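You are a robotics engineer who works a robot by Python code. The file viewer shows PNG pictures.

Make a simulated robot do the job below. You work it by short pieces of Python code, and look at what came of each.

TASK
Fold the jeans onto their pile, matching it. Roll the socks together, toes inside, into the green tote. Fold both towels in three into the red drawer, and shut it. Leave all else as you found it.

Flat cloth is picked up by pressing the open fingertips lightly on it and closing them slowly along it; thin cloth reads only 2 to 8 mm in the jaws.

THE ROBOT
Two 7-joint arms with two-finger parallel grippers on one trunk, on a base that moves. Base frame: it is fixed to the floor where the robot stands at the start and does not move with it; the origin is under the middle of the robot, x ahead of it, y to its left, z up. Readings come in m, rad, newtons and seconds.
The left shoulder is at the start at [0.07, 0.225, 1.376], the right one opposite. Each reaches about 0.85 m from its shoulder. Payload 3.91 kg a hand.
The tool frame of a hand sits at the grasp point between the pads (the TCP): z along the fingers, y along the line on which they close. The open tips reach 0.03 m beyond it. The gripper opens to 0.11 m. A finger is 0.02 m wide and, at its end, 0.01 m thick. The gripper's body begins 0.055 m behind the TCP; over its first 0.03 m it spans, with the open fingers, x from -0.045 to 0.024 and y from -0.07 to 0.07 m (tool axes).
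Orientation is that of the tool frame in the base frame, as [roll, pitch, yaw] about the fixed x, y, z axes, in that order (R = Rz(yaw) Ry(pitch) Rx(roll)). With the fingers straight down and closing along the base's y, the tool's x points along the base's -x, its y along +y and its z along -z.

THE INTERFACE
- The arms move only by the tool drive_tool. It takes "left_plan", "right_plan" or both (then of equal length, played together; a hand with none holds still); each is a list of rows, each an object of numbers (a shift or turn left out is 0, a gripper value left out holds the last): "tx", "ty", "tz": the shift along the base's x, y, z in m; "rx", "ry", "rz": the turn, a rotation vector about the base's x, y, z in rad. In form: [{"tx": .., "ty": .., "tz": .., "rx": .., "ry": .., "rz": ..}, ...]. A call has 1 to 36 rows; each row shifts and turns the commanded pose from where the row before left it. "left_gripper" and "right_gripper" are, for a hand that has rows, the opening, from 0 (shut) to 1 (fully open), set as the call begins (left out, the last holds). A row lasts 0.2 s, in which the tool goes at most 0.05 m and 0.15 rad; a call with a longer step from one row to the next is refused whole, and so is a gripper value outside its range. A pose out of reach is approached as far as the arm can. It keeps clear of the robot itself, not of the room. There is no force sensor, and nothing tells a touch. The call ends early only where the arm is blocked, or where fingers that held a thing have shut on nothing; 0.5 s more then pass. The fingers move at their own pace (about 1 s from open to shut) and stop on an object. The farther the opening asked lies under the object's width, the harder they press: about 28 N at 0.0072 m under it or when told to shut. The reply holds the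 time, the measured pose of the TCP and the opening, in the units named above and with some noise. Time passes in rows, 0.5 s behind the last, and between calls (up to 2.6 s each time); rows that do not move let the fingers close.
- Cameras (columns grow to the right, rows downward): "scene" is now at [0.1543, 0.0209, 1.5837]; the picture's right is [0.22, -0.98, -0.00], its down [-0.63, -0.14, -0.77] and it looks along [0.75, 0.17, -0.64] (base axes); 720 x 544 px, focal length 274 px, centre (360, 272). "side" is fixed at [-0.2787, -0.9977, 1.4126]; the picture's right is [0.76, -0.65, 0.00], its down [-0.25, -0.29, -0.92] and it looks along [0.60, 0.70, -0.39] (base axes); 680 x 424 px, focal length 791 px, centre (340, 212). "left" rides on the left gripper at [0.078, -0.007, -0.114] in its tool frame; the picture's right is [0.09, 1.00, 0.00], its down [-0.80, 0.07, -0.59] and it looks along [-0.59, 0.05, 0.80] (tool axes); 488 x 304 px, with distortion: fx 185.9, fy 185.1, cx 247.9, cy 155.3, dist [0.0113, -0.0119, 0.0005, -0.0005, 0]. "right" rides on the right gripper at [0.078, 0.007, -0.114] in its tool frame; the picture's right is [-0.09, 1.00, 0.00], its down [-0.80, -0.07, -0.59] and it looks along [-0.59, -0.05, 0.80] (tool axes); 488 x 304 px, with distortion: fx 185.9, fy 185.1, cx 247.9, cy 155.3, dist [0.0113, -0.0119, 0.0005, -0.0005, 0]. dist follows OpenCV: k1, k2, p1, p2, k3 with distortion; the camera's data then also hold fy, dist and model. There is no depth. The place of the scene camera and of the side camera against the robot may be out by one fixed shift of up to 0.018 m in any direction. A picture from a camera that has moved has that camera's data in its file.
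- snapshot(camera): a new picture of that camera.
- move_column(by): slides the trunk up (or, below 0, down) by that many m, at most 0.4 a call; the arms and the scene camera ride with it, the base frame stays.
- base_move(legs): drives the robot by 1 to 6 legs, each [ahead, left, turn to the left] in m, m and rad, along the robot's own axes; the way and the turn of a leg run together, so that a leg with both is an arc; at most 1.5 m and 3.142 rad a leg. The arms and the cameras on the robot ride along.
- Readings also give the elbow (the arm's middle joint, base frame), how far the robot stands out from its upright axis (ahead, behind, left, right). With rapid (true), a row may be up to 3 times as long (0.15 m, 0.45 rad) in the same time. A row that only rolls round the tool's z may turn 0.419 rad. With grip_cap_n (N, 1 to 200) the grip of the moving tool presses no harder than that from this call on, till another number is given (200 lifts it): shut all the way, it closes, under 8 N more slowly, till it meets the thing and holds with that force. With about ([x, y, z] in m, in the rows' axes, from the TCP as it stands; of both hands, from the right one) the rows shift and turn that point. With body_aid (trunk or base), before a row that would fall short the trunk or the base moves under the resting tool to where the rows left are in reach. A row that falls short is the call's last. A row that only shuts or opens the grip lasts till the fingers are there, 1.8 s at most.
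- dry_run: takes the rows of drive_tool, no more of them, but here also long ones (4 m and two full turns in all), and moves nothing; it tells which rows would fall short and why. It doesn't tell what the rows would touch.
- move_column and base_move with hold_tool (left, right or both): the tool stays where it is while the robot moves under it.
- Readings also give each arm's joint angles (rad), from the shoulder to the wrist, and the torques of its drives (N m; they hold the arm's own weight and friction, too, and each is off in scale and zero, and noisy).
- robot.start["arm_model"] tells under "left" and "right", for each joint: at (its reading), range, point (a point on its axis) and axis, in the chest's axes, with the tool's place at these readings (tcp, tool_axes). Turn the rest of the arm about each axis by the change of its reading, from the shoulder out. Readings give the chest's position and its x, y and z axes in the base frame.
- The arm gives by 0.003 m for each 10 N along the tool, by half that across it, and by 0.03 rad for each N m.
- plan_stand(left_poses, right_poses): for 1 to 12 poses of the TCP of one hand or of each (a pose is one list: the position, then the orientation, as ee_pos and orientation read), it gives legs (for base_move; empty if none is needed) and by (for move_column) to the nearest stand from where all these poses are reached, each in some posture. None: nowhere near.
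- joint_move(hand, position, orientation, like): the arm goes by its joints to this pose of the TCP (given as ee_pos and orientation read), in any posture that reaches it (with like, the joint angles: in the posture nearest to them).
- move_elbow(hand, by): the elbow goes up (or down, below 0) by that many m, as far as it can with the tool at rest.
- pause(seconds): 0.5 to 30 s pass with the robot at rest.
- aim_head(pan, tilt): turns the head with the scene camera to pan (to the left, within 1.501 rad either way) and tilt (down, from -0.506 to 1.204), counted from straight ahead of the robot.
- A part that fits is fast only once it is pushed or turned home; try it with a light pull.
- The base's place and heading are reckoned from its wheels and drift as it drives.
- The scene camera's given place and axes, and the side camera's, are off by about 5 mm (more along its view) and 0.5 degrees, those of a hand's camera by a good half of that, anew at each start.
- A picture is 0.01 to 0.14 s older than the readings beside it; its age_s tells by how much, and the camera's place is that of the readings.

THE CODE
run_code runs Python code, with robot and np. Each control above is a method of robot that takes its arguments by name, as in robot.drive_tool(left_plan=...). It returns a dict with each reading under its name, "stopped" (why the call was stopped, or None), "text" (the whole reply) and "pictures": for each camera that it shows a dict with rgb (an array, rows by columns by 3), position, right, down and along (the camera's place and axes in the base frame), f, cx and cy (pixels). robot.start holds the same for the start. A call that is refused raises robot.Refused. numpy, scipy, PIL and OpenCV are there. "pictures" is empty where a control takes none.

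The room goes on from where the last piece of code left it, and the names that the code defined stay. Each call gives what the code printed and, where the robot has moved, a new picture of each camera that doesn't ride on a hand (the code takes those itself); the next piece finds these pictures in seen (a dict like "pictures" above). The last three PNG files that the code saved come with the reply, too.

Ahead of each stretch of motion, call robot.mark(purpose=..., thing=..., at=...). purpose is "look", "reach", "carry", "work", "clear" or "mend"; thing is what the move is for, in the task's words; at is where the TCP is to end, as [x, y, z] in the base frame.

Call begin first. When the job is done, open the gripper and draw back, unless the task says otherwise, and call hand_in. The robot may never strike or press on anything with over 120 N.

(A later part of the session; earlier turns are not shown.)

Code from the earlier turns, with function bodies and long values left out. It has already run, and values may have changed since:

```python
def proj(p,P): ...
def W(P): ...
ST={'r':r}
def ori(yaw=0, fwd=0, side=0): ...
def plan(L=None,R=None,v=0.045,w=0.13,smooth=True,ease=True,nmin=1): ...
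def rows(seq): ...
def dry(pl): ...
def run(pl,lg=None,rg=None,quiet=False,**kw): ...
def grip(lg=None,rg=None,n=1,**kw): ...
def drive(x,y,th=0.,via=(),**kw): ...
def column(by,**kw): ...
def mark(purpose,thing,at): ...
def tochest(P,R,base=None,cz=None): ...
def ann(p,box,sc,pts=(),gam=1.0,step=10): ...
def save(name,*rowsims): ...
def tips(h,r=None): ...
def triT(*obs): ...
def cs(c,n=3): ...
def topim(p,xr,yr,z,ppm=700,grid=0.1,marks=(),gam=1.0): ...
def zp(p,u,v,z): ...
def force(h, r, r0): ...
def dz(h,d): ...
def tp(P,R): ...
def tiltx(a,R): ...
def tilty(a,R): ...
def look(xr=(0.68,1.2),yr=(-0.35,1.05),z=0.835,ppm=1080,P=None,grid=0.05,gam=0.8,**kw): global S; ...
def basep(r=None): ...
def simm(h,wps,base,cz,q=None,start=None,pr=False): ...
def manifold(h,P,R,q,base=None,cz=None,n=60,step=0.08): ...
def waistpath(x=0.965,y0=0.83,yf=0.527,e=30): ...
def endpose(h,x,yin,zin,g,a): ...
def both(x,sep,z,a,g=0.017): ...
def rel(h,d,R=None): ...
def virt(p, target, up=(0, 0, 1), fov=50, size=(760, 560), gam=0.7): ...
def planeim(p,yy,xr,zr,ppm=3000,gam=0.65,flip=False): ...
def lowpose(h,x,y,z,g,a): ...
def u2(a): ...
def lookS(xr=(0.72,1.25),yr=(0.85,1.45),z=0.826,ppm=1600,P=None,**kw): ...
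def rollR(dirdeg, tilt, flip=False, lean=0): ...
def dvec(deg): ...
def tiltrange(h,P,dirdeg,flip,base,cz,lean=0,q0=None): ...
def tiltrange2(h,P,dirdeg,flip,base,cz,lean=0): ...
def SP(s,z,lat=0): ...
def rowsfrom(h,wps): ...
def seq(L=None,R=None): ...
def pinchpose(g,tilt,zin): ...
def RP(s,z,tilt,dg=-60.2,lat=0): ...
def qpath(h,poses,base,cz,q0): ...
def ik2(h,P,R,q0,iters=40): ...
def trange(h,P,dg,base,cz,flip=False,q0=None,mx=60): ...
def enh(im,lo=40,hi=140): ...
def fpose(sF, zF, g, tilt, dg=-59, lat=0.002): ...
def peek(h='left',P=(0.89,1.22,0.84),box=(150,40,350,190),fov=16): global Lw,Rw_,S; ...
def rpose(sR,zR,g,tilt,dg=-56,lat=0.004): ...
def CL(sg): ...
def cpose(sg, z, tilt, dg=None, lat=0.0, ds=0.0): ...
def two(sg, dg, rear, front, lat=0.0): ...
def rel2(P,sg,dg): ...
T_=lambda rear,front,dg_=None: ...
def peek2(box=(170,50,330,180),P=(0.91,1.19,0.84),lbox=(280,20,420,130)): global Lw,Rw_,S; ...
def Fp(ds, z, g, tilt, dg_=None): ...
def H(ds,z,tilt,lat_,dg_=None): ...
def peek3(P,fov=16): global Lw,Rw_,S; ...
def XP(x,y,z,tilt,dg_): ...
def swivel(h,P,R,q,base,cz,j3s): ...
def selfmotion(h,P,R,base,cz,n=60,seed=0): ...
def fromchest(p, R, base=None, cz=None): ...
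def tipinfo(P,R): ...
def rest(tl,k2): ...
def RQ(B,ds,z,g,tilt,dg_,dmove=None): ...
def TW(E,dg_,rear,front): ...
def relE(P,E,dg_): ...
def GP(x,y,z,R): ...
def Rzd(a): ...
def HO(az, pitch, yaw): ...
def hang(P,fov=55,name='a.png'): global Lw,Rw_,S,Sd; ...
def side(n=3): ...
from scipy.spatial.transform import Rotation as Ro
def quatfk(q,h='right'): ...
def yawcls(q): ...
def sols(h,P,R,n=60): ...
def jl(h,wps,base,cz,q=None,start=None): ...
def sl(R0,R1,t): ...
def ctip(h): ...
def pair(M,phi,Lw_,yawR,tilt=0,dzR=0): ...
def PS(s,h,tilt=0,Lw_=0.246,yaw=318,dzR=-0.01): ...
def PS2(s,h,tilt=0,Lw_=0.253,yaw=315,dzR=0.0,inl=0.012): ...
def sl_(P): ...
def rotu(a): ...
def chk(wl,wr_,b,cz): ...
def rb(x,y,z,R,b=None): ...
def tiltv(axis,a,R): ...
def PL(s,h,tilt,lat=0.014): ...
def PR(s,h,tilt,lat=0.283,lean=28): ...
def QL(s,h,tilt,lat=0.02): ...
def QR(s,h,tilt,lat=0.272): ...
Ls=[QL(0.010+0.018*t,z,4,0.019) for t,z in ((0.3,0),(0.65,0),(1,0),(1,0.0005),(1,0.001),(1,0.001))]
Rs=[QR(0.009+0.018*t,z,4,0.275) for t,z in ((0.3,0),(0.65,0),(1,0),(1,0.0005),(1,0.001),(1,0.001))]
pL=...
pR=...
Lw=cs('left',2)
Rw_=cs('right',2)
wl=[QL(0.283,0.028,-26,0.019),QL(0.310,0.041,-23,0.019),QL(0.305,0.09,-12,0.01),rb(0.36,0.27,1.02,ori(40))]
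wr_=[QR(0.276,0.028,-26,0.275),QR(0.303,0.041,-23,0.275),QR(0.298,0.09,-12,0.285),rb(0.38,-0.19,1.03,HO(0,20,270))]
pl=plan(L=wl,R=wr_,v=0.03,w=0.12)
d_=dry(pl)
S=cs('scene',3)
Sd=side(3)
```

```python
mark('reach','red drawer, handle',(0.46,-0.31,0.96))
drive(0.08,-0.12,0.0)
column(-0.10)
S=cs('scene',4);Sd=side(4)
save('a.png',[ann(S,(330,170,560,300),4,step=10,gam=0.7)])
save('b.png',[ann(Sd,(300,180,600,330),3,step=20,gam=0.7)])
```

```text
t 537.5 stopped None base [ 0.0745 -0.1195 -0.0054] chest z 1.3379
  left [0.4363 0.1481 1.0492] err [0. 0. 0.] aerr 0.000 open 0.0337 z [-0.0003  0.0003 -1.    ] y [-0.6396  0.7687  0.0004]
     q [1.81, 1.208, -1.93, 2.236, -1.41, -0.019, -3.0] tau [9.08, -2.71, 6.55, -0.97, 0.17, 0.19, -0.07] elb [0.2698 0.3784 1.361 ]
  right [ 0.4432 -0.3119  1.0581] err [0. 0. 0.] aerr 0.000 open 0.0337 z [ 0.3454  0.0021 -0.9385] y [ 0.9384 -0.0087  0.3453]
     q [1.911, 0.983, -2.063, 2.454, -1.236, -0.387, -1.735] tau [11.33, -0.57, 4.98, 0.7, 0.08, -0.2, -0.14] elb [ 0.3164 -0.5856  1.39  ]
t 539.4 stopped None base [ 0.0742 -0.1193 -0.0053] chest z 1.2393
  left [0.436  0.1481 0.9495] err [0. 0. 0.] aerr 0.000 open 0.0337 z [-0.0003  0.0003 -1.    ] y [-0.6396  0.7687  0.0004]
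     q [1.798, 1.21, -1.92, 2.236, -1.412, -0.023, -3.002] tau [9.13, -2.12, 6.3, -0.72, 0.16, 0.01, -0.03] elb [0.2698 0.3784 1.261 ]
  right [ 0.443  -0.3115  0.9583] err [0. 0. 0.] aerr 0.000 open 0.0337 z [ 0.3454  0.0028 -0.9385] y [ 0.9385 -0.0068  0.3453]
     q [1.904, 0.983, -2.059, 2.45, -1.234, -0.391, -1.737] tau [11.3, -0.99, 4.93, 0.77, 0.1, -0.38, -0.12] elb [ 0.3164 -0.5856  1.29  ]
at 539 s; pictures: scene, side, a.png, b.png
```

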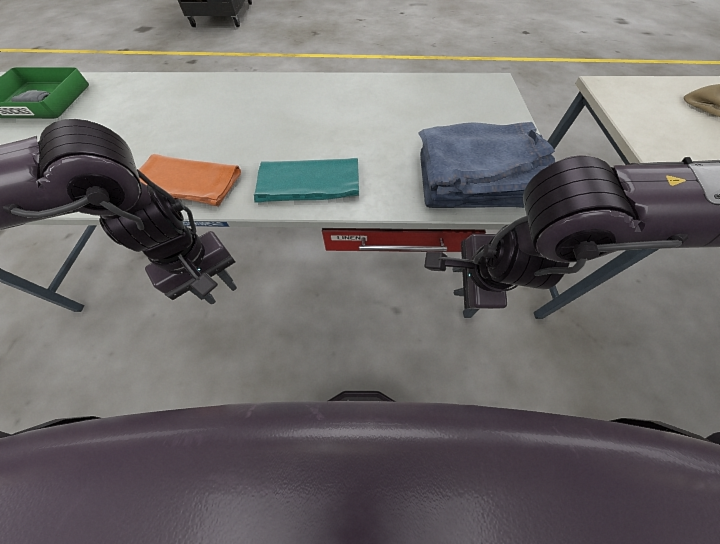

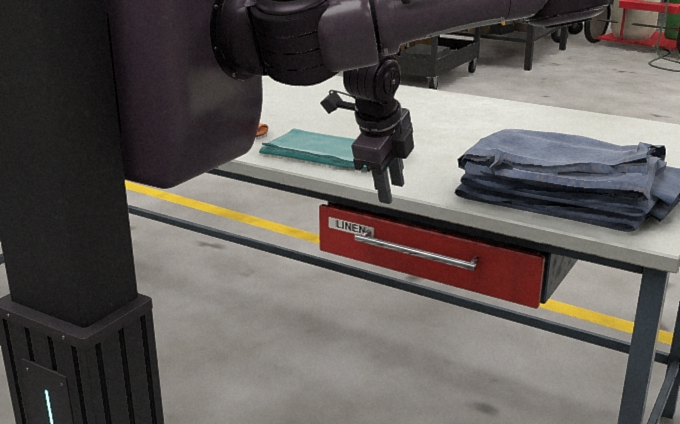

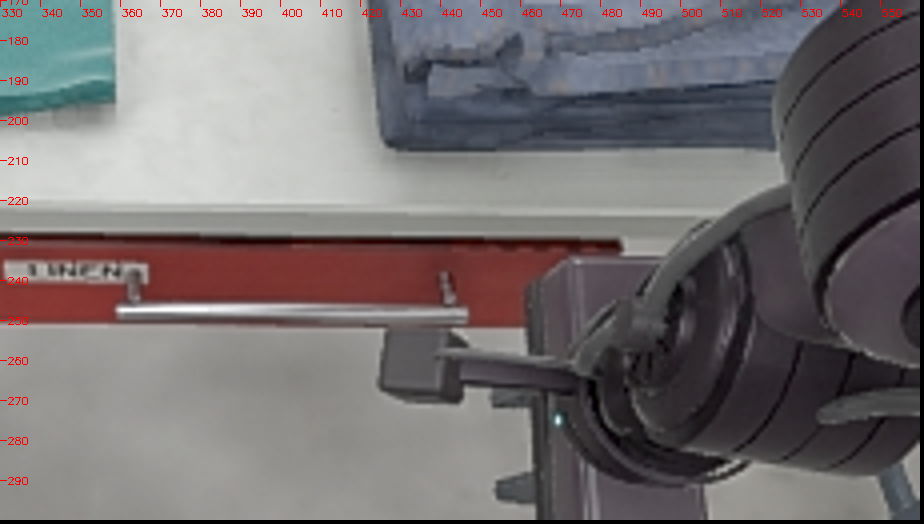

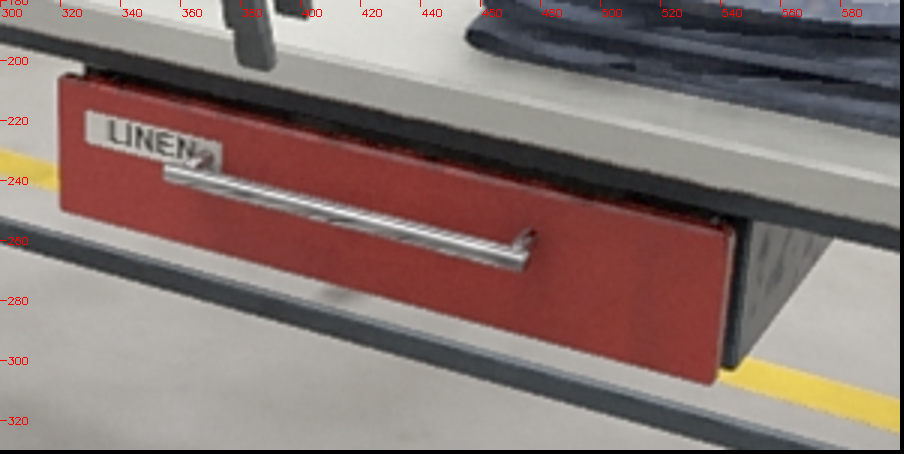

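```python
save('a.png',[ann(S,(310,215,400,265),10,step=10,gam=0.7)],[ann(S,(410,215,500,265),10,step=10,gam=0.7)])
print('bar L',triT((S,359,247.7),(Sd,355,237)))
print('bar R',triT((S,446.5,248.6),(Sd,475.5,266.5)))
print('post R foot',triT((S,441.3,239),(Sd,477,259)))
print('front BL',triT((S,325.5,251),(Sd,320,249.5)))
print('front TL',triT((S,322,229.5),(Sd,320,205.5)))
print('front TR',triT((S,485.5,233),(Sd,542,256)))
for u in (250,360,480): print('edge',zp(S,u,221+ (u-360)*0.008,0.8215))
print('teal corners',zp(S,254,201,0.826),zp(S,358.5,196,0.826))
print('back edge',zp(S,100,71.5,0.8215),zp(S,511,73.5,0.8215))
```

```text
bar L (array([ 0.6778, -0.1166,  0.7215]), [0.0002, 0.0002])
bar R (array([ 0.6715, -0.3796,  0.7256]), [0.0021, 0.0021])
post R foot (array([ 0.7071, -0.3691,  0.7242]), [0.001, 0.001])
front BL (array([ 0.7161, -0.0056,  0.6491]), [0.0011, 0.0011])
front TL (array([ 0.7229, -0.0048,  0.7513]), [0.0013, 0.0013])
front TR (array([ 0.7039, -0.4912,  0.7609]), [0.0042, 0.0042])
edge [0.7025 0.1821 0.8215]
edge [ 0.6969 -0.1201  0.8215]
edge [ 0.6909 -0.4465  0.8215]
teal corners [0.769  0.1819 0.826 ] [ 0.7857 -0.1162  0.826 ]
back edge [1.5166 0.9737 0.8215] [ 1.474  -0.7463  0.8215]
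at 539 s; pictures: a.png
```

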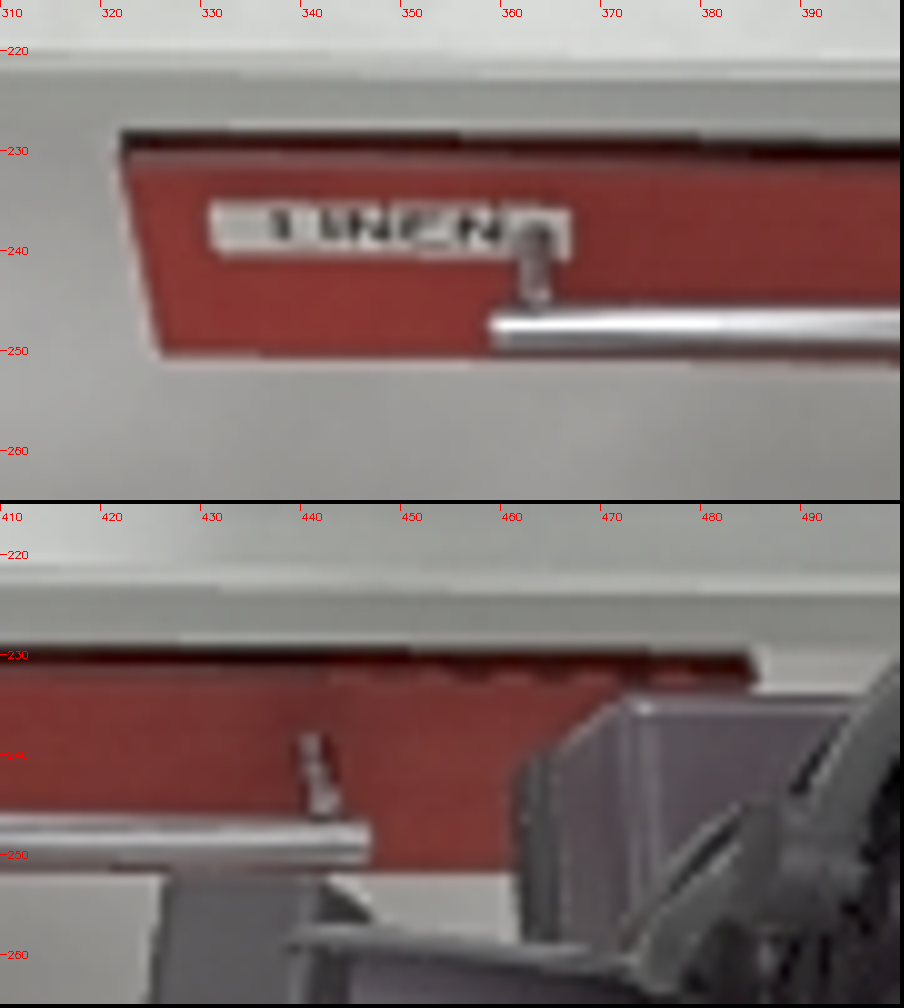

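```python
dz_=np.array([np.cos(np.radians(-1.2)),np.sin(np.radians(-1.2)),0])
Hc=np.array([0.675,-0.248,0.723])
def HP(out,pitch=78,dz=0):  # TCP pose, 'out' = distance pulled out
    R=HO(-1.2,pitch,270-1.2); return (Hc-out*dz_+np.array([0,0,dz]),R)
bb=tuple(basep())
wr_=[(np.array([0.50,-0.28,0.85]),HO(0,45,270)),HP(0.11,72,0.03),HP(0.065,78,0.012)]
wl=[rb(0.36,0.27,0.93,ori(90)),rb(0.36,0.27,0.94,ori(130)),rb(0.36,0.28,0.95,ori(160))]
chk([],wr_+[HP(0.005),HP(0.15),HP(0.25,72),HP(0.30,68),HP(0.36,64)],bb,1.239)
pl=plan(R=wr_,v=0.04,w=0.12)
print(dry(pl)['text'][:200])
print(dry(plan(R=wr_+[HP(0.005),HP(0.15),HP(0.30,78)],v=0.045,smooth=False))['text'][:400])
```

```text
right 0 [ 1.6   0.75 -2.45  2.18 -0.24 -1.12 -2.32] 0.0002
right 1 [ 1.1   0.33 -2.49  1.43  0.77 -1.2  -2.92] 0.0439
right 2 [ 0.94  0.24 -2.49  1.06  0.89 -1.09 -2.92] 0.0439
right 3 [ 0.92  0.2  -2.45  0.89  0.81 -0.98 -2.87] 0.0311
right 4 [ 0.85  0.21 -2.49  1.09  0.93 -1.16 -2.92] 0.079
right 5 [ 0.98  0.26 -2.49  1.53  0.74 -1.43 -2.92] 0.1125
right 6 [ 0.9   0.18 -2.49  1.64 -0.99 -1.93 -1.22] 0.1125
right 7 [ 0.85  0.2  -2.49  1.73 -0.88 -1.93 -1.34] 0.0178
DRY 11 rows: right hand would fall short: row 7, 8, 9 (row 7: joint 3, 7 at its end (1 is at the shoulder); short by 0.019 m and 0.087 rad; another posture of the arm reaches the last pose; with body_aid the robot looks for a place from which the rows are in reach)
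right hand would fall short: row 7, 8, 9 (row 7: joint 3, 7 at its end (1 is at the shoulder); short by 0.019 m and 0.087 rad; another posture of the arm reaches the last pose; with body_aid the robot
DRY 18 rows: right hand would fall short: row 6, 7, 8, 12, 13, 14, 15, 16, 17, 18 (row 6: joint 3, 7 at its end (1 is at the shoulder); short by 0.01 m and 0.052 rad; another posture of the arm reaches the last pose; with body_aid the robot looks for a place from which the rows are in reach)
right hand would fall short: row 6, 7, 8, 12, 13, 14, 15, 16, 17, 18 (row 6: joint 3, 7 at its end (1 is at the shoulder); short by 0.01 m and 0.052 rad; another posture of the arm reaches the last pose; with body_aid the robot looks for a place from which the rows are in reach)
at 539 s; pictures: scene, side
```

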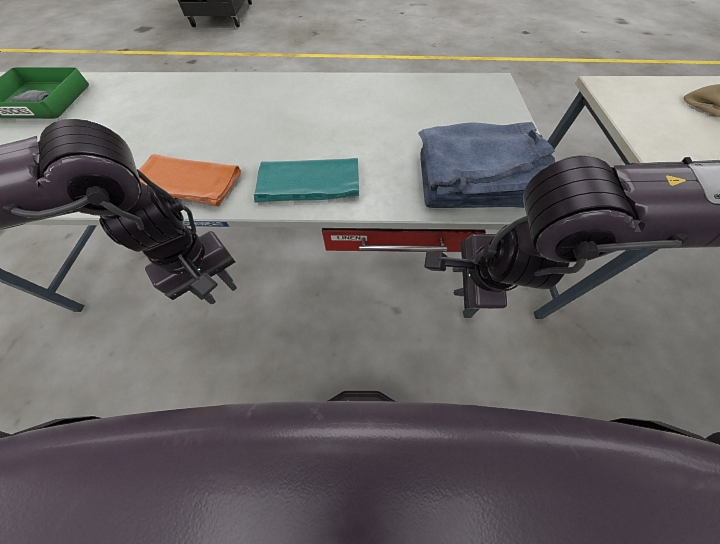

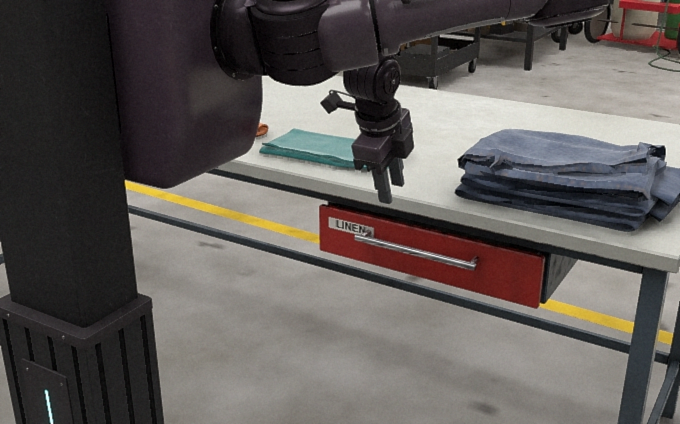

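```python
def HR(pitch,beta):
    R=HO(-1.2,pitch,270-1.2); return R@Ro.from_euler('y',beta,degrees=True).as_matrix()
def HP(out,pitch=55,beta=0,back=0.015):
    R=HR(pitch,beta); return (Hc-out*dz_-back*R[:,2],R)
print(HR(55,20)[:,2])
for pitch,beta in ((52,0),(55,20),(55,30),(62,35)):
    print(pitch,beta)
    chk([],[HP(0.02,pitch,beta,0.08),HP(0,pitch,beta),HP(0.15,pitch,beta),HP(0.28,pitch-10,beta),HP(0.36,pitch-20,beta)],bb,1.239)
```

```text
[ 0.7767  0.3258 -0.539 ]
52 0
right 0 [ 1.4   0.43 -2.45  1.68 -0.07 -1.05 -2.3 ] 0.0002
right 1 [ 1.29  0.32 -2.41  1.32 -0.07 -0.84 -2.3 ] 0.0
right 2 [ 1.16  0.47 -2.49  1.71  0.5  -1.18 -2.79] 0.0001
right 3 [ 1.06  0.54 -2.49  1.96  0.57 -1.31 -2.92] 0.0163
right 4 [ 0.98  0.59 -2.49  2.09  0.53 -1.35 -2.92] 0.0163
55 20
right 0 [ 1.24  0.7  -2.43  1.62  0.58 -0.54 -2.92] 0.0002
right 1 [ 1.15  0.51 -2.33  1.27  0.44 -0.43 -2.75] 0.0
right 2 [ 1.13  0.61 -2.49  1.63  0.68 -0.65 -2.92] 0.0292
right 3 [ 1.11  0.72 -2.49  1.93  0.54 -0.78 -2.92] 0.0583
right 4 [ 1.05  0.79 -2.49  2.08  0.46 -0.83 -2.92] 0.0583
55 30
right 0 [ 1.21  0.75 -2.43  1.52  0.63 -0.25 -2.91] 0.0002
right 1 [ 1.11  0.53 -2.33  1.17  0.53 -0.18 -2.75] 0.0
right 2 [ 1.09  0.66 -2.49  1.54  0.75 -0.36 -2.92] 0.0293
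right 3 [ 1.08  0.79 -2.49  1.84  0.59 -0.44 -2.92] 0.0651
right 4 [ 1.04  0.87 -2.49  2.01  0.46 -0.51 -2.92] 0.0661
62 35
right 0 [ 1.12  0.69 -2.49  1.35  0.85 -0.14 -2.92] 0.0182
right 1 [ 1.04  0.49 -2.38  1.02  0.74 -0.1  -2.77] 0.0038
right 2 [ 0.95  0.6  -2.49  1.3   0.97 -0.18 -2.92] 0.043
right 3 [ 0.88  0.73 -2.49  1.54  0.91 -0.14 -2.92] 0.0873
right 4 [ 0.95  0.84 -2.49  1.83  0.64 -0.27 -2.92] 0.096
at 539 s; pictures: none, as the robot has not moved
```

```python
for pitch in (55,75):
  for out in (0,0.3):
    P,R=HP(out,pitch,0)
    Pc,Rc=tochest(P,R,bb,1.239)
    ss=[q for q in sols('right',Pc,Rc,50) if q[0]>-0.5 and q[1]<1.5]
    ss.sort(key=lambda q:q[2])
    print(pitch,out)
    for q in ss[::max(1,len(ss)//5)]: print('   ',np.round(q,2))
for pitch,beta,p2 in ((52,0,42),(52,-15,45),(50,0,35)):
    w=[HP(0.02,pitch,beta,0.09),HP(0,pitch,beta),HP(0.15,pitch,beta),HP(0.30,p2,beta)]
    print(pitch,beta,dry(plan(R=w,v=0.045,smooth=False))['text'][:200])
```

```text
55 0
    [ 1.33  0.23 -2.54  1.31 -0.06 -0.88 -2.16]
    [ 1.09  0.45 -2.15  1.3   0.18 -0.86 -2.75]
    [ 0.74  0.52 -1.65  1.29  0.36 -0.77  2.97]
    [ 0.42  0.45 -1.17  1.28  0.42 -0.64  2.51]
    [ 0.03 -0.04 -0.3   1.3   0.3  -0.39  1.62]
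    [ 0.01 -0.37  0.12  1.31  0.14 -0.31  1.17]
55 0.3
    [ 1.06  0.2  -2.54  1.86 -0.8  -1.71 -1.4 ]
    [ 1.06  0.2  -2.54  1.86 -0.8  -1.71 -1.4 ]
    [ 1.06  0.2  -2.54  1.86 -0.8  -1.71 -1.39]
    [ 0.87  0.28 -2.3   1.77 -1.39 -1.82 -1.02]
    [ 0.16  0.63 -1.81  1.76  1.43 -0.65  2.14]
75 0
    [ 1.    0.23 -2.5   1.03  0.74 -1.03 -2.81]
    [ 0.95  0.26 -2.41  1.01  0.8  -0.98 -2.92]
    [ 0.73  0.33 -2.01  0.97  0.92 -0.72  2.97]
    [ 0.07  0.05 -0.52  1.09  0.48  0.09  1.86]
    [-0.01 -0.28  0.09  1.13 -0.    0.2   1.28]
    [ 0.01 -0.37  0.26  1.12 -0.14  0.19  1.13]
75 0.3
    [-0.15  0.48 -1.48  1.46  1.43 -0.09  2.17]
    [-0.15  0.48 -1.48  1.46  1.43 -0.09  2.17]
    [-0.16  0.48 -1.47  1.46  1.43 -0.09  2.17]
    [-0.18  0.48 -1.44  1.47  1.4  -0.06  2.16]
    [-0.21  0.47 -1.4   1.47  1.38 -0.04  2.15]
    [-0.28  0.46 -1.29  1.49  1.31  0.02  2.11]
DRY 16 rows: right hand would fall short: row 14, 15 (row 14: joint 3, 7 at its end (1 is at the shoulder); short by 0.024 m and 0.017 rad; another posture of the arm reaches the last pose; with body_aid the robot looks for a place from which the rows are in reach)
52 0 right hand would fall short: row 14, 15 (row 14: joint 3, 7 at its end (1 is at the shoulder); short by 0.024 m and 0.017 rad; another posture of the arm reaches the last pose; with body_aid the robot
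DRY 17 rows: every row is in reach
52 -15 every row is in reach
DRY 16 rows: every row is in reach
50 0 every row is in reach
at 539 s; pictures: scene, side
```

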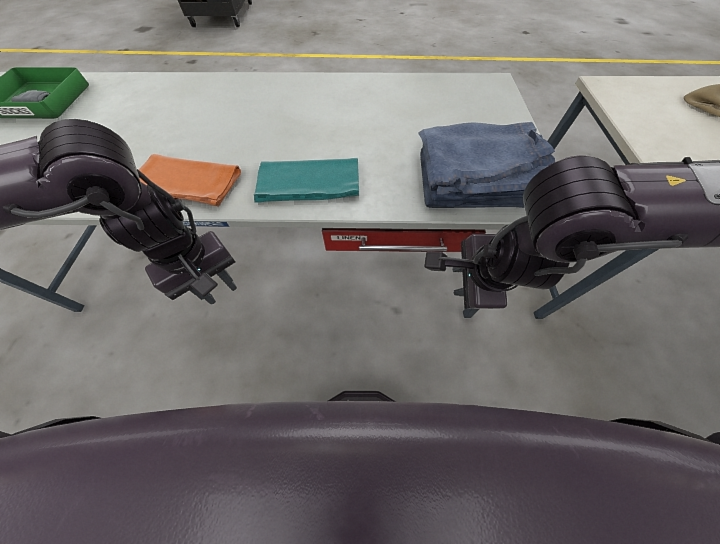

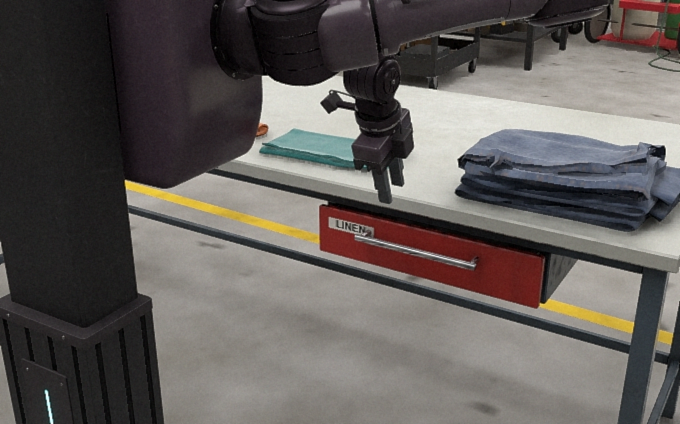

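```python
w=[HP(0.05,40,0,0.13),HP(0.004,46,0,0.07)]
print(dry(plan(R=w+[HP(0,46),HP(0.15,42),HP(0.30,36),HP(0.35,30)],v=0.045,smooth=False))['text'][:200])
pl=plan(R=w,v=0.035)
mark('reach','red drawer, handle',HP(0,46)[0])
run(pl,rg=0.036)
S=cs('scene',3);Rw_=cs('right',3);Sd=side(3)
save('a.png',[ann(Rw_,(0,0,488,304),2,step=20,gam=0.7)])
print([np.round(proj(Rw_,W(Hc+np.array([0.021*k,k,0]))),1) for k in (-0.13,-0.05,0,0.05,0.1,0.13)])
save('b.png',[ann(Sd,(300,140,600,330),3,step=20,gam=0.7)])
```

```text
DRY 18 rows: every row is in reach
every row is in reach
t 542.4 stopped None base [ 0.0755 -0.1188 -0.0053] chest z 1.2385
  left [0.4365 0.1484 0.9487] err [ 0.491  0.281 -0.8  ] aerr 0.002 open 0.0337 z [-0.0018 -0.001  -1.    ] y [-0.6396  0.7687  0.0004]
     q [1.798, 1.211, -1.918, 2.238, -1.414, -0.023, -3.002] tau [9.53, -2.32, 6.7, -0.28, 0.07, 0.1, -0.06] elb [0.2688 0.3787 1.26  ]
  right [ 0.6212 -0.2485  0.7707] err [ 0.5006 -1.6095 -0.9261] aerr 0.004 open 0.0367 z [ 0.7217 -0.0169 -0.692 ] y [ 0.6918 -0.0162  0.7219]
     q [1.36, 0.496, -2.269, 1.618, -0.237, -0.902, -2.335] tau [17.73, 1.77, 5.58, 2.16, 0.84, -0.4, -0.12] elb [ 0.4052 -0.4761  1.169 ]
[array([259.3, 195.3]), array([255.6, 151.1]), array([252.4, 112.6]), array([248. ,  60.2]), array([241.7, -14.5]), array([236.5, -74.2])]
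at 542 s; pictures: scene, side, a.png, b.png
```

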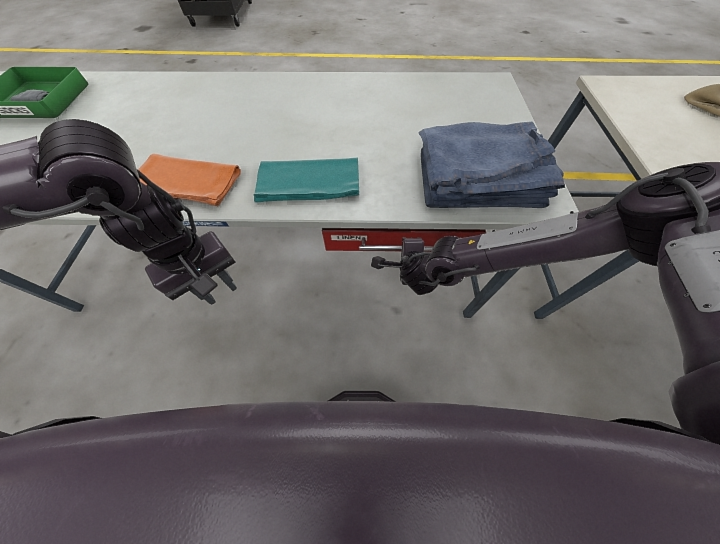

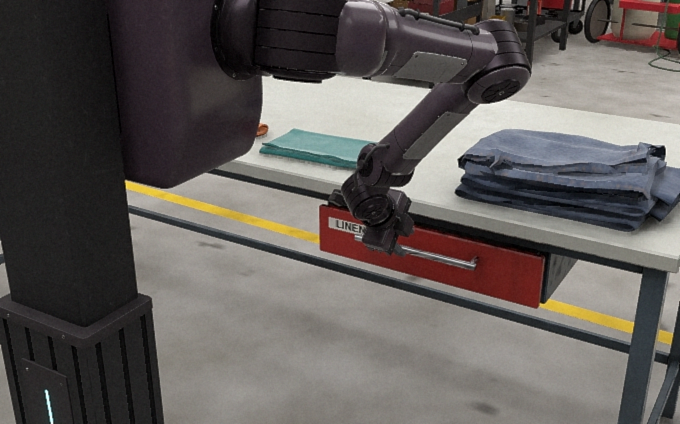

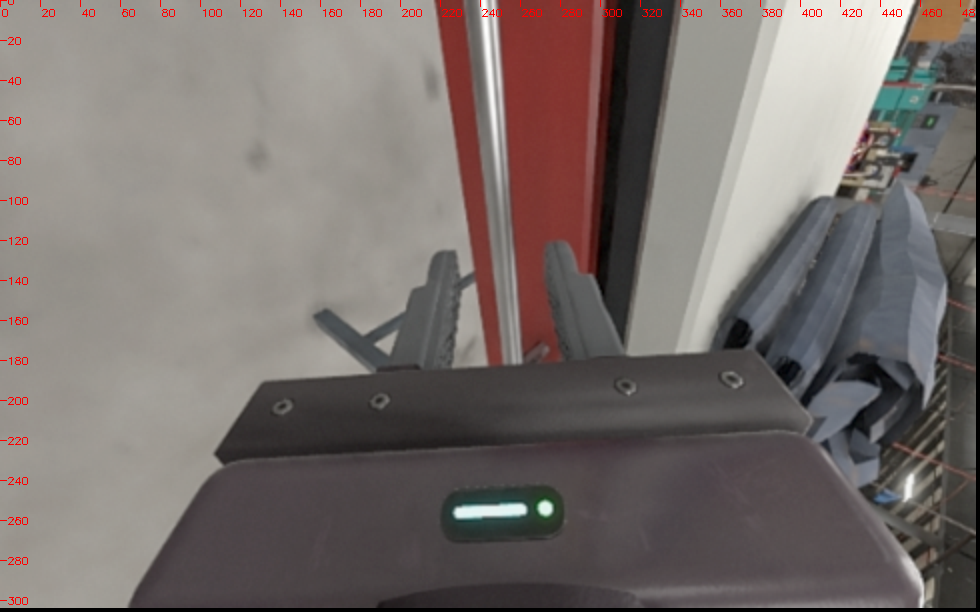

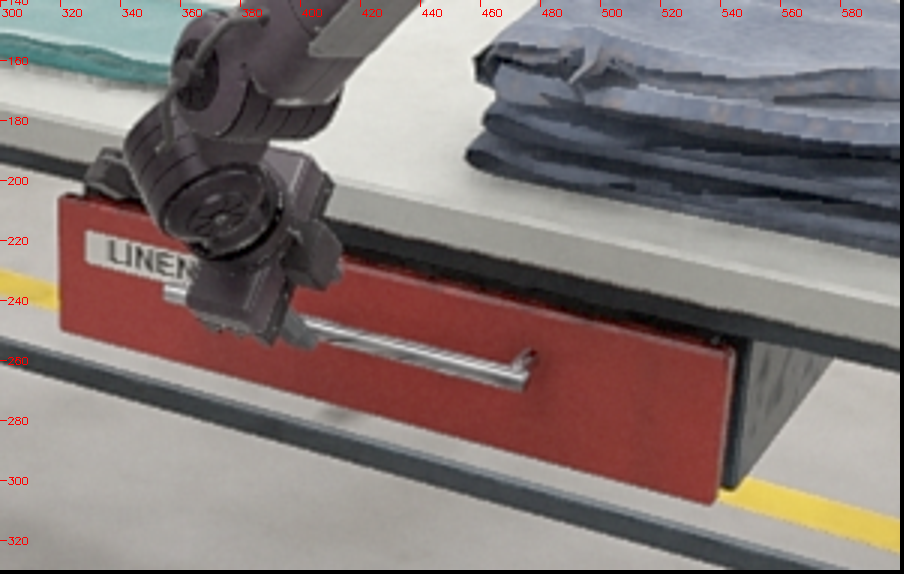

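```python
Hc=Hc+np.array([-0.001,0,-0.001])
run(plan(R=[HP(0,46,0,0.013)],v=0.02),quiet=True)
grip(rg=0.0,grip_cap_n=200)
Rw_=cs('right',2)
save('a.png',[ann(Rw_,(150,40,350,190),4,step=20,gam=0.7)])
g=ST['r']
print([k for k in g.keys()])
```

```text
t 544.6 stopped None base [ 0.0757 -0.1188 -0.0053] chest z 1.2385
  left [0.4365 0.1484 0.9487] err [ 0.491  0.281 -0.8  ] aerr 0.002 open 0.0337 z [-0.0018 -0.001  -1.    ] y [-0.6396  0.7687  0.0004]
     q [1.798, 1.211, -1.918, 2.239, -1.414, -0.023, -3.0] tau [9.83, -2.02, 6.74, -0.16, 0.11, 0.14, -0.03] elb [0.2688 0.3787 1.26  ]
  right [ 0.6643 -0.2494  0.7298] err [-0.3313 -1.6307 -1.2306] aerr 0.002 open 0.0136 z [ 0.719  -0.0168 -0.6948] y [ 0.6947 -0.0134  0.7192]
     q [1.272, 0.379, -2.278, 1.335, -0.187, -0.757, -2.349] tau [21.65, 1.32, 6.67, -0.06, 1.43, -1.05, -0.04] elb [ 0.411  -0.4434  1.143 ]
['stopped', 'text', 't', 'left_ee_pos', 'left_orientation', 'left_opening', 'left_joint angles', 'left_joint torques', 'left_elbow', 'right_ee_pos', 'right_orientation', 'right_opening', 'right_joint angles', 'right_joint torques', 'right_elbow', "right joints allow a turn about the tool's z of", 'trunk travel left (down, up)', 'robot x, y, heading', 'stands out', 'chest position', 'chest axes', 'head pan, tilt', 'pictures']
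at 545 s; pictures: scene, side, a.png
```

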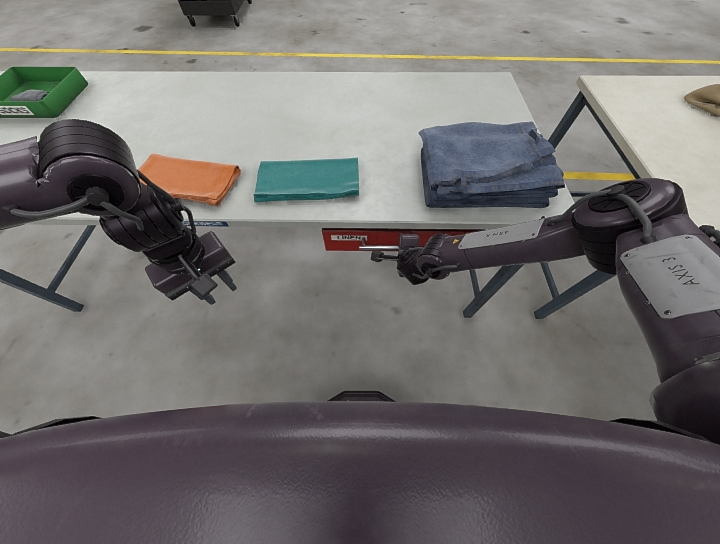

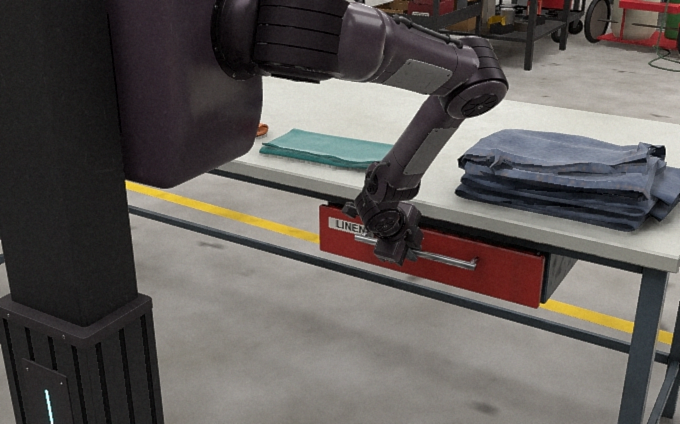

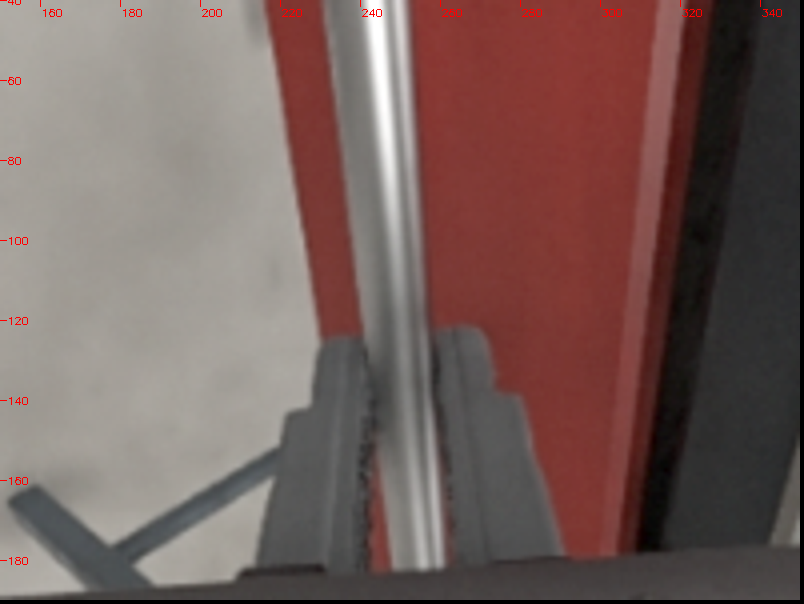

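```python
w=[HP(0.02,46,0,0.013),HP(0.11,44,0,0.013),HP(0.22,41,0,0.013)]
pl=plan(R=w,v=0.02)
mark('work','red drawer: pull it open',w[-1][0])
run(pl)
S=cs('scene',3);Rw_=cs('right',2);Sd=side(3)
save('a.png',[ann(Rw_,(0,0,488,304),2,step=40,gam=0.7)])
```

```text
t 547.9 stopped None base [ 0.077  -0.1189 -0.0053] chest z 1.2388
  left [0.437  0.1485 0.9483] err [ 1.0259  0.3427 -1.2   ] aerr 0.002 open 0.0337 z [-0.0018 -0.001  -1.    ] y [-0.6396  0.7687  0.0004]
     q [1.798, 1.211, -1.92, 2.239, -1.414, -0.024, -3.0] tau [9.58, -2.33, 6.57, -0.48, 0.09, 0.09, -0.04] elb [0.2688 0.3787 1.26  ]
  right [ 0.4543 -0.2452  0.7314] err [ 8.7311 -2.0302 -0.4112] aerr 0.022 open 0.0139 z [ 0.6715 -0.0201 -0.7408] y [ 0.7406 -0.0147  0.6718]
     q [1.25, 0.485, -2.494, 1.897, 0.056, -1.223, -2.396] tau [7.58, 0.06, 0.71, 8.66, 0.03, 1.01, 0.05] elb [ 0.3951 -0.4754  1.138 ]
at 548 s; pictures: scene, side, a.png
```

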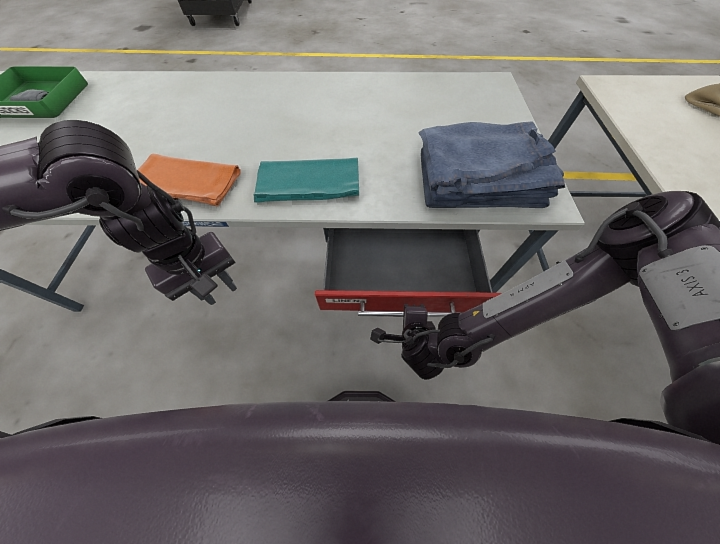

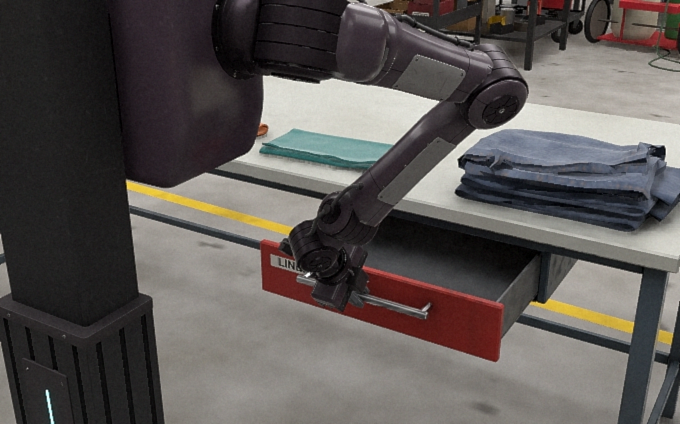

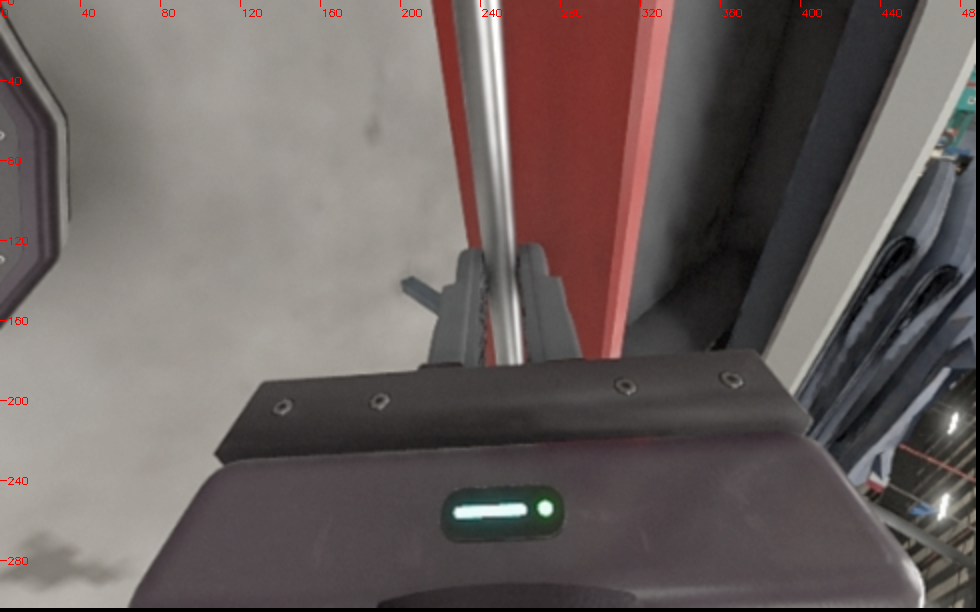

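```python
Rw_=cs('right',5);S=cs('scene',5)
save('a.png',[ann(Rw_,(290,0,488,200),4,step=20,gam=0.4)])
save('b.png',[ann(S,(305,215,515,325),4,step=10,gam=0.45)])
save('c.png',[ann(Sd,(240,200,600,370),3,step=20,gam=0.5)])
print(force('right') if True else '')
```

```text
Traceback (most recent call last):
  File "code223", line 5, in <module>
    print(force('right') if True else '')
          ~~~~~^^^^^^^^^
TypeError: force() missing 2 required positional arguments: 'r' and 'r0'
at 548 s; pictures: a.png, b.png, c.png
```

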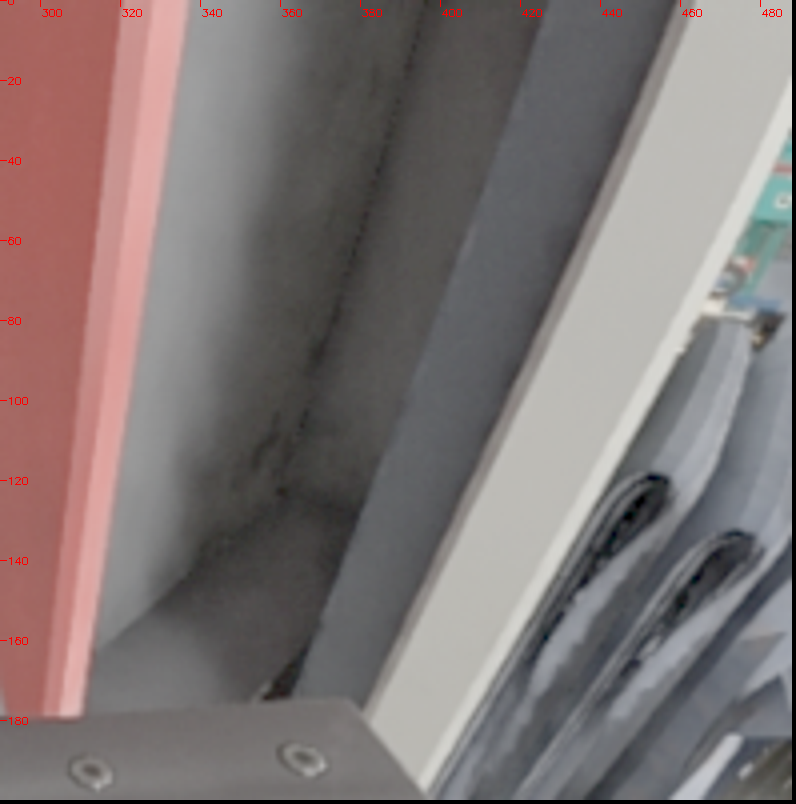

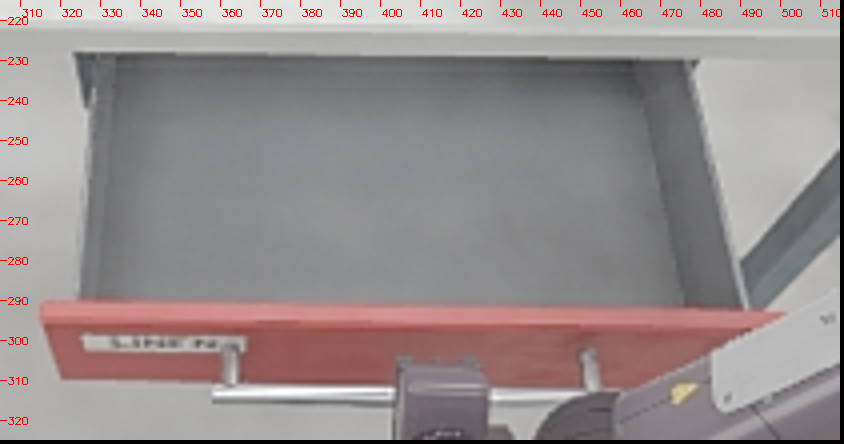

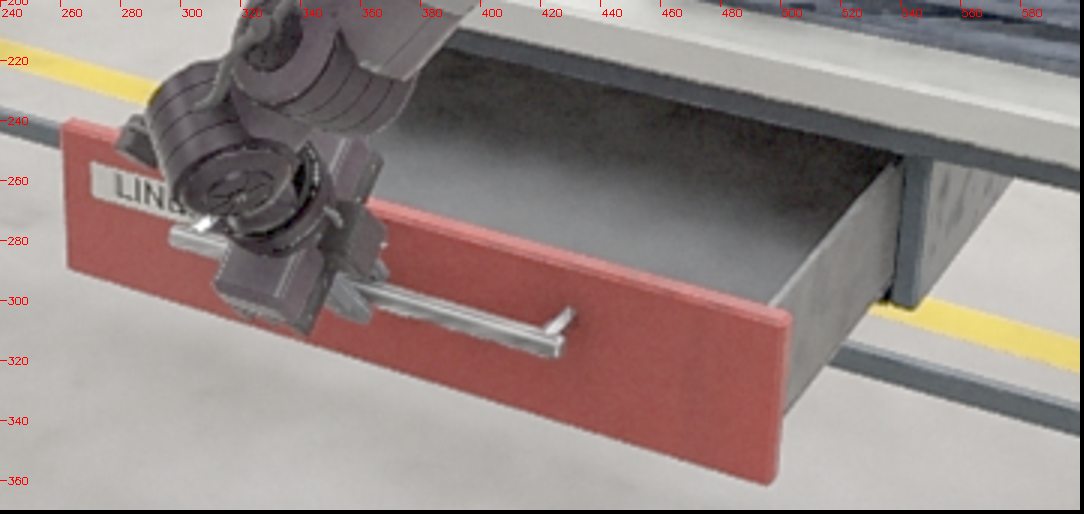

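```python
for z in (0.655,0.66,0.665,0.67):
    print(z,'back corner',np.round(zp(Rw_,360,122,z),3),'back edge',np.round(zp(Rw_,395,5,z),3),'side floor',np.round(zp(Rw_,315,163,z),3),'| head right floor',np.round(zp(S,476,290,z),3),np.round(zp(S,466,240,z),3),'left floor',np.round(zp(S,330,289,z),3),np.round(zp(S,334,235,z),3))
print('front TL',triT((S,315.5,293),(Sd,260.5,241.5)),'BL',triT((S,320.5,309.5),(Sd,262,289)))
print('bar L',triT((S,358,313.5),(Sd,297,278)))
print('rwall top',triT((S,490.5,292),(Sd,497,301.5)))
r=ST['r'];print(r['right_joint torques'])
```

```text
0.655 back corner [ 0.932 -0.448  0.655] back edge [ 0.944 -0.18   0.655] side floor [ 0.703 -0.457  0.655] | head right floor [ 0.567 -0.469  0.655] [ 0.752 -0.474  0.655] left floor [ 0.573 -0.027  0.655] [ 0.776 -0.031  0.655]
0.66 back corner [ 0.916 -0.44   0.66 ] back edge [ 0.927 -0.18   0.66 ] side floor [ 0.693 -0.448  0.66 ] | head right floor [ 0.564 -0.466  0.66 ] [ 0.749 -0.472  0.66 ] left floor [ 0.571 -0.028  0.66 ] [ 0.773 -0.032  0.66 ]
0.665 back corner [ 0.899 -0.431  0.665] back edge [ 0.91  -0.179  0.665] side floor [ 0.684 -0.439  0.665] | head right floor [ 0.562 -0.464  0.665] [ 0.745 -0.47   0.665] left floor [ 0.568 -0.029  0.665] [ 0.769 -0.032  0.665]
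0.67 back corner [ 0.882 -0.422  0.67 ] back edge [ 0.892 -0.178  0.67 ] side floor [ 0.674 -0.43   0.67 ] | head right floor [ 0.56  -0.462  0.67 ] [ 0.741 -0.467  0.67 ] left floor [ 0.566 -0.029  0.67 ] [ 0.765 -0.033  0.67 ]
front TL (array([ 0.5156, -0.0009,  0.7482]), [0.0008, 0.0008]) BL (array([ 0.5105, -0.0021,  0.6465]), [0.0004, 0.0004])
bar L (array([ 0.4702, -0.114 ,  0.7197]), [0.0012, 0.0012])
rwall top (array([ 0.5246, -0.4714,  0.7449]), [0.0083, 0.0083])
[7.58, 0.06, 0.71, 8.66, 0.03, 1.01, 0.05]
at 548 s; pictures: none, as the robot has not moved
```

```python
w=[HP(0.27,39,0,0.013),HP(0.305,37,0,0.013)]
pl=plan(R=w,v=0.014)
d_=dry(pl);print(d_['text'][:200])
mark('work','red drawer: pull it open',w[-1][0])
if 'every row' in d_['text']: run(pl)
S=cs('scene',3);Sd=side(3)
save('b.png',[ann(S,(300,215,530,365),4,step=10,gam=0.5)])
```

```text
DRY 9 rows: every row is in reach
every row is in reach
t 550.0 stopped None base [ 0.0766 -0.1191 -0.0054] chest z 1.2383
  left [0.4368 0.1482 0.9485] err [ 0.8507  0.0795 -1.    ] aerr 0.002 open 0.0337 z [-0.0018 -0.001  -1.    ] y [-0.6396  0.7687  0.0004]
     q [1.799, 1.211, -1.918, 2.239, -1.414, -0.023, -3.0] tau [9.2, -1.99, 6.5, -0.61, 0.16, 0.1, -0.09] elb [0.2688 0.3787 1.26  ]
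  right [ 0.3702 -0.2436  0.7327] err [ 8.9843 -2.1824  0.3177] aerr 0.023 open 0.0136 z [ 0.618  -0.0218 -0.7859] y [ 0.7858 -0.0164  0.6183]
     q [1.237, 0.384, -2.562, 2.028, -0.213, -1.363, -2.033] tau [4.88, -1.57, 0.56, 10.22, 0.14, 1.84, 0.11] elb [ 0.4043 -0.4489  1.13  ]
at 550 s; pictures: scene, side, b.png
```

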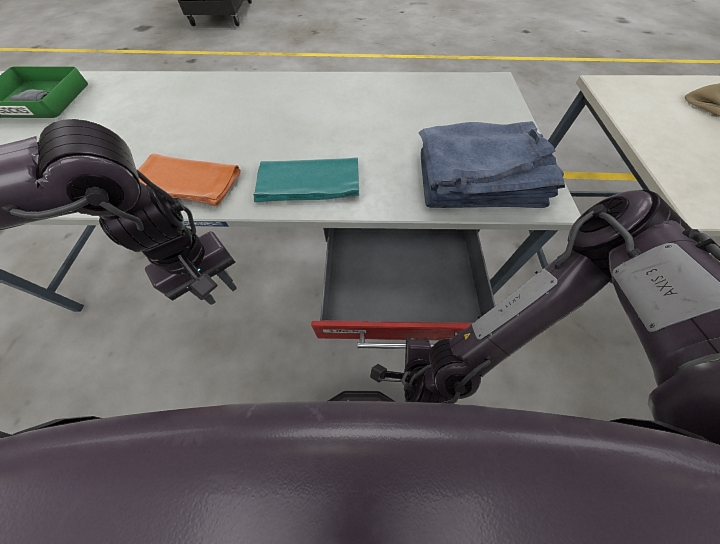

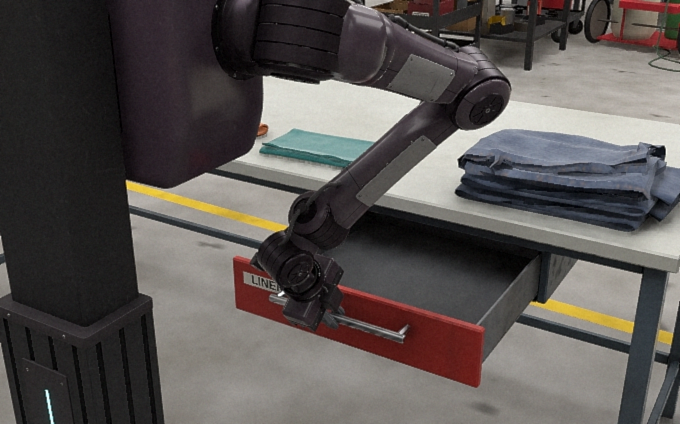

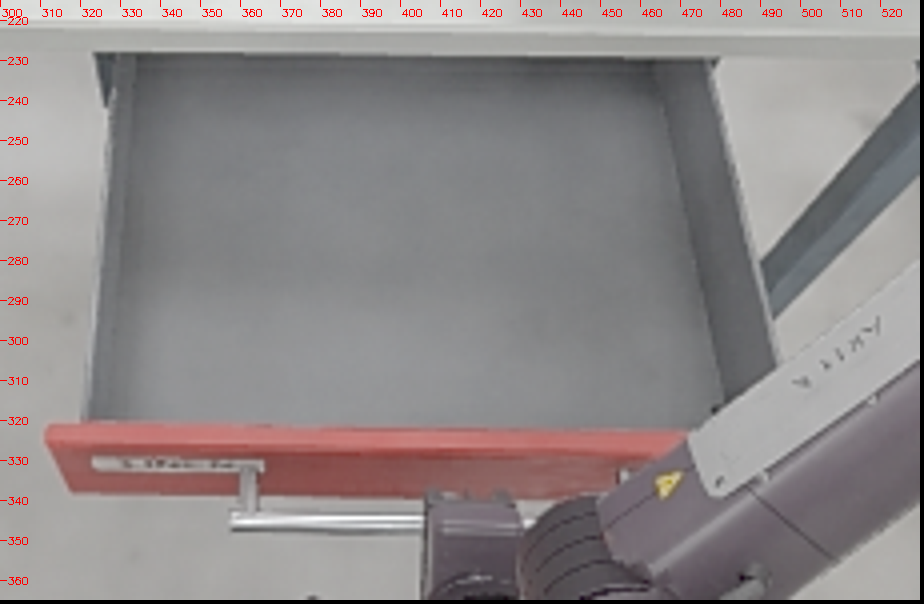

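```python
def tiltx_(a,R): return Ro.from_euler('x',a,degrees=True).as_matrix()@R
RLp=tiltx_(-8,ori(180));RRp=tiltx_(8,ori(180));print(RLp[:,2],RRp[:,2])
p0=HP(0.297,37,0,0.013)
run(seq(None,[p0,p0,p0]),rg=0.036,quiet=True)
mark('clear','red drawer, handle',HP(0.297,34,0,0.09)[0])
wr_=[HP(0.297,36,0,0.06),(np.array([0.35,-0.25,0.86]),HO(0,22,255)),rb(0.40,-0.14,0.905,HO(0,8,220)),rb(0.52,-0.135,0.915,RRp)]
wl=[rb(0.37,0.265,0.92,ori(58)),rb(0.39,0.25,0.92,ori(90)),rb(0.44,0.20,0.92,ori(132)),rb(0.52,0.135,0.915,RLp)]
pl=plan(L=wl,R=wr_,v=0.04,w=0.14)
d_=dry(pl);print(d_['text'][:300])
if 'every row' in d_['text']:
    run(pl,lg=0.056,rg=0.04)
    mark('reach','teal towel, both ends',(0.855,-0.10,0.945))
    drive(0.33,0.015,np.radians(2.3))
S=cs('scene',3);Lw=cs('left',2);Rw_=cs('right',2)
save('a.png',[Lw['rgb'],Rw_['rgb']])
save('b.png',[topim(Lw,(0.7,1.0),(0.03,0.28),0.83,2000),topim(Rw_,(0.7,1.0),(-0.22,0.03),0.83,2000)])
```

```text
[ 0.     -0.1392 -0.9903] [ 0.      0.1392 -0.9903]
DRY 20 rows: right hand would fall short: row 9, 10, 11, 12, 13, 14, 15, 16, 17, 18, 19, 20 (row 9: joint 7 at its end (1 is at the shoulder); short by 0.008 m and 0.035 rad; another posture of the arm reaches the last pose; with body_aid the robot looks for a place from which the rows are in reach)
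right hand would fall short: row 9, 10, 11, 12, 13, 14, 15, 16, 17, 18, 19, 20 (row 9: joint 7 at its end (1 is at the shoulder); short by 0.008 m and 0.035 rad; another posture of the arm reaches the last pose; with body_aid the robot looks for a place from which the rows are in reach)
at 551 s; pictures: scene, side, a.png, b.png
```

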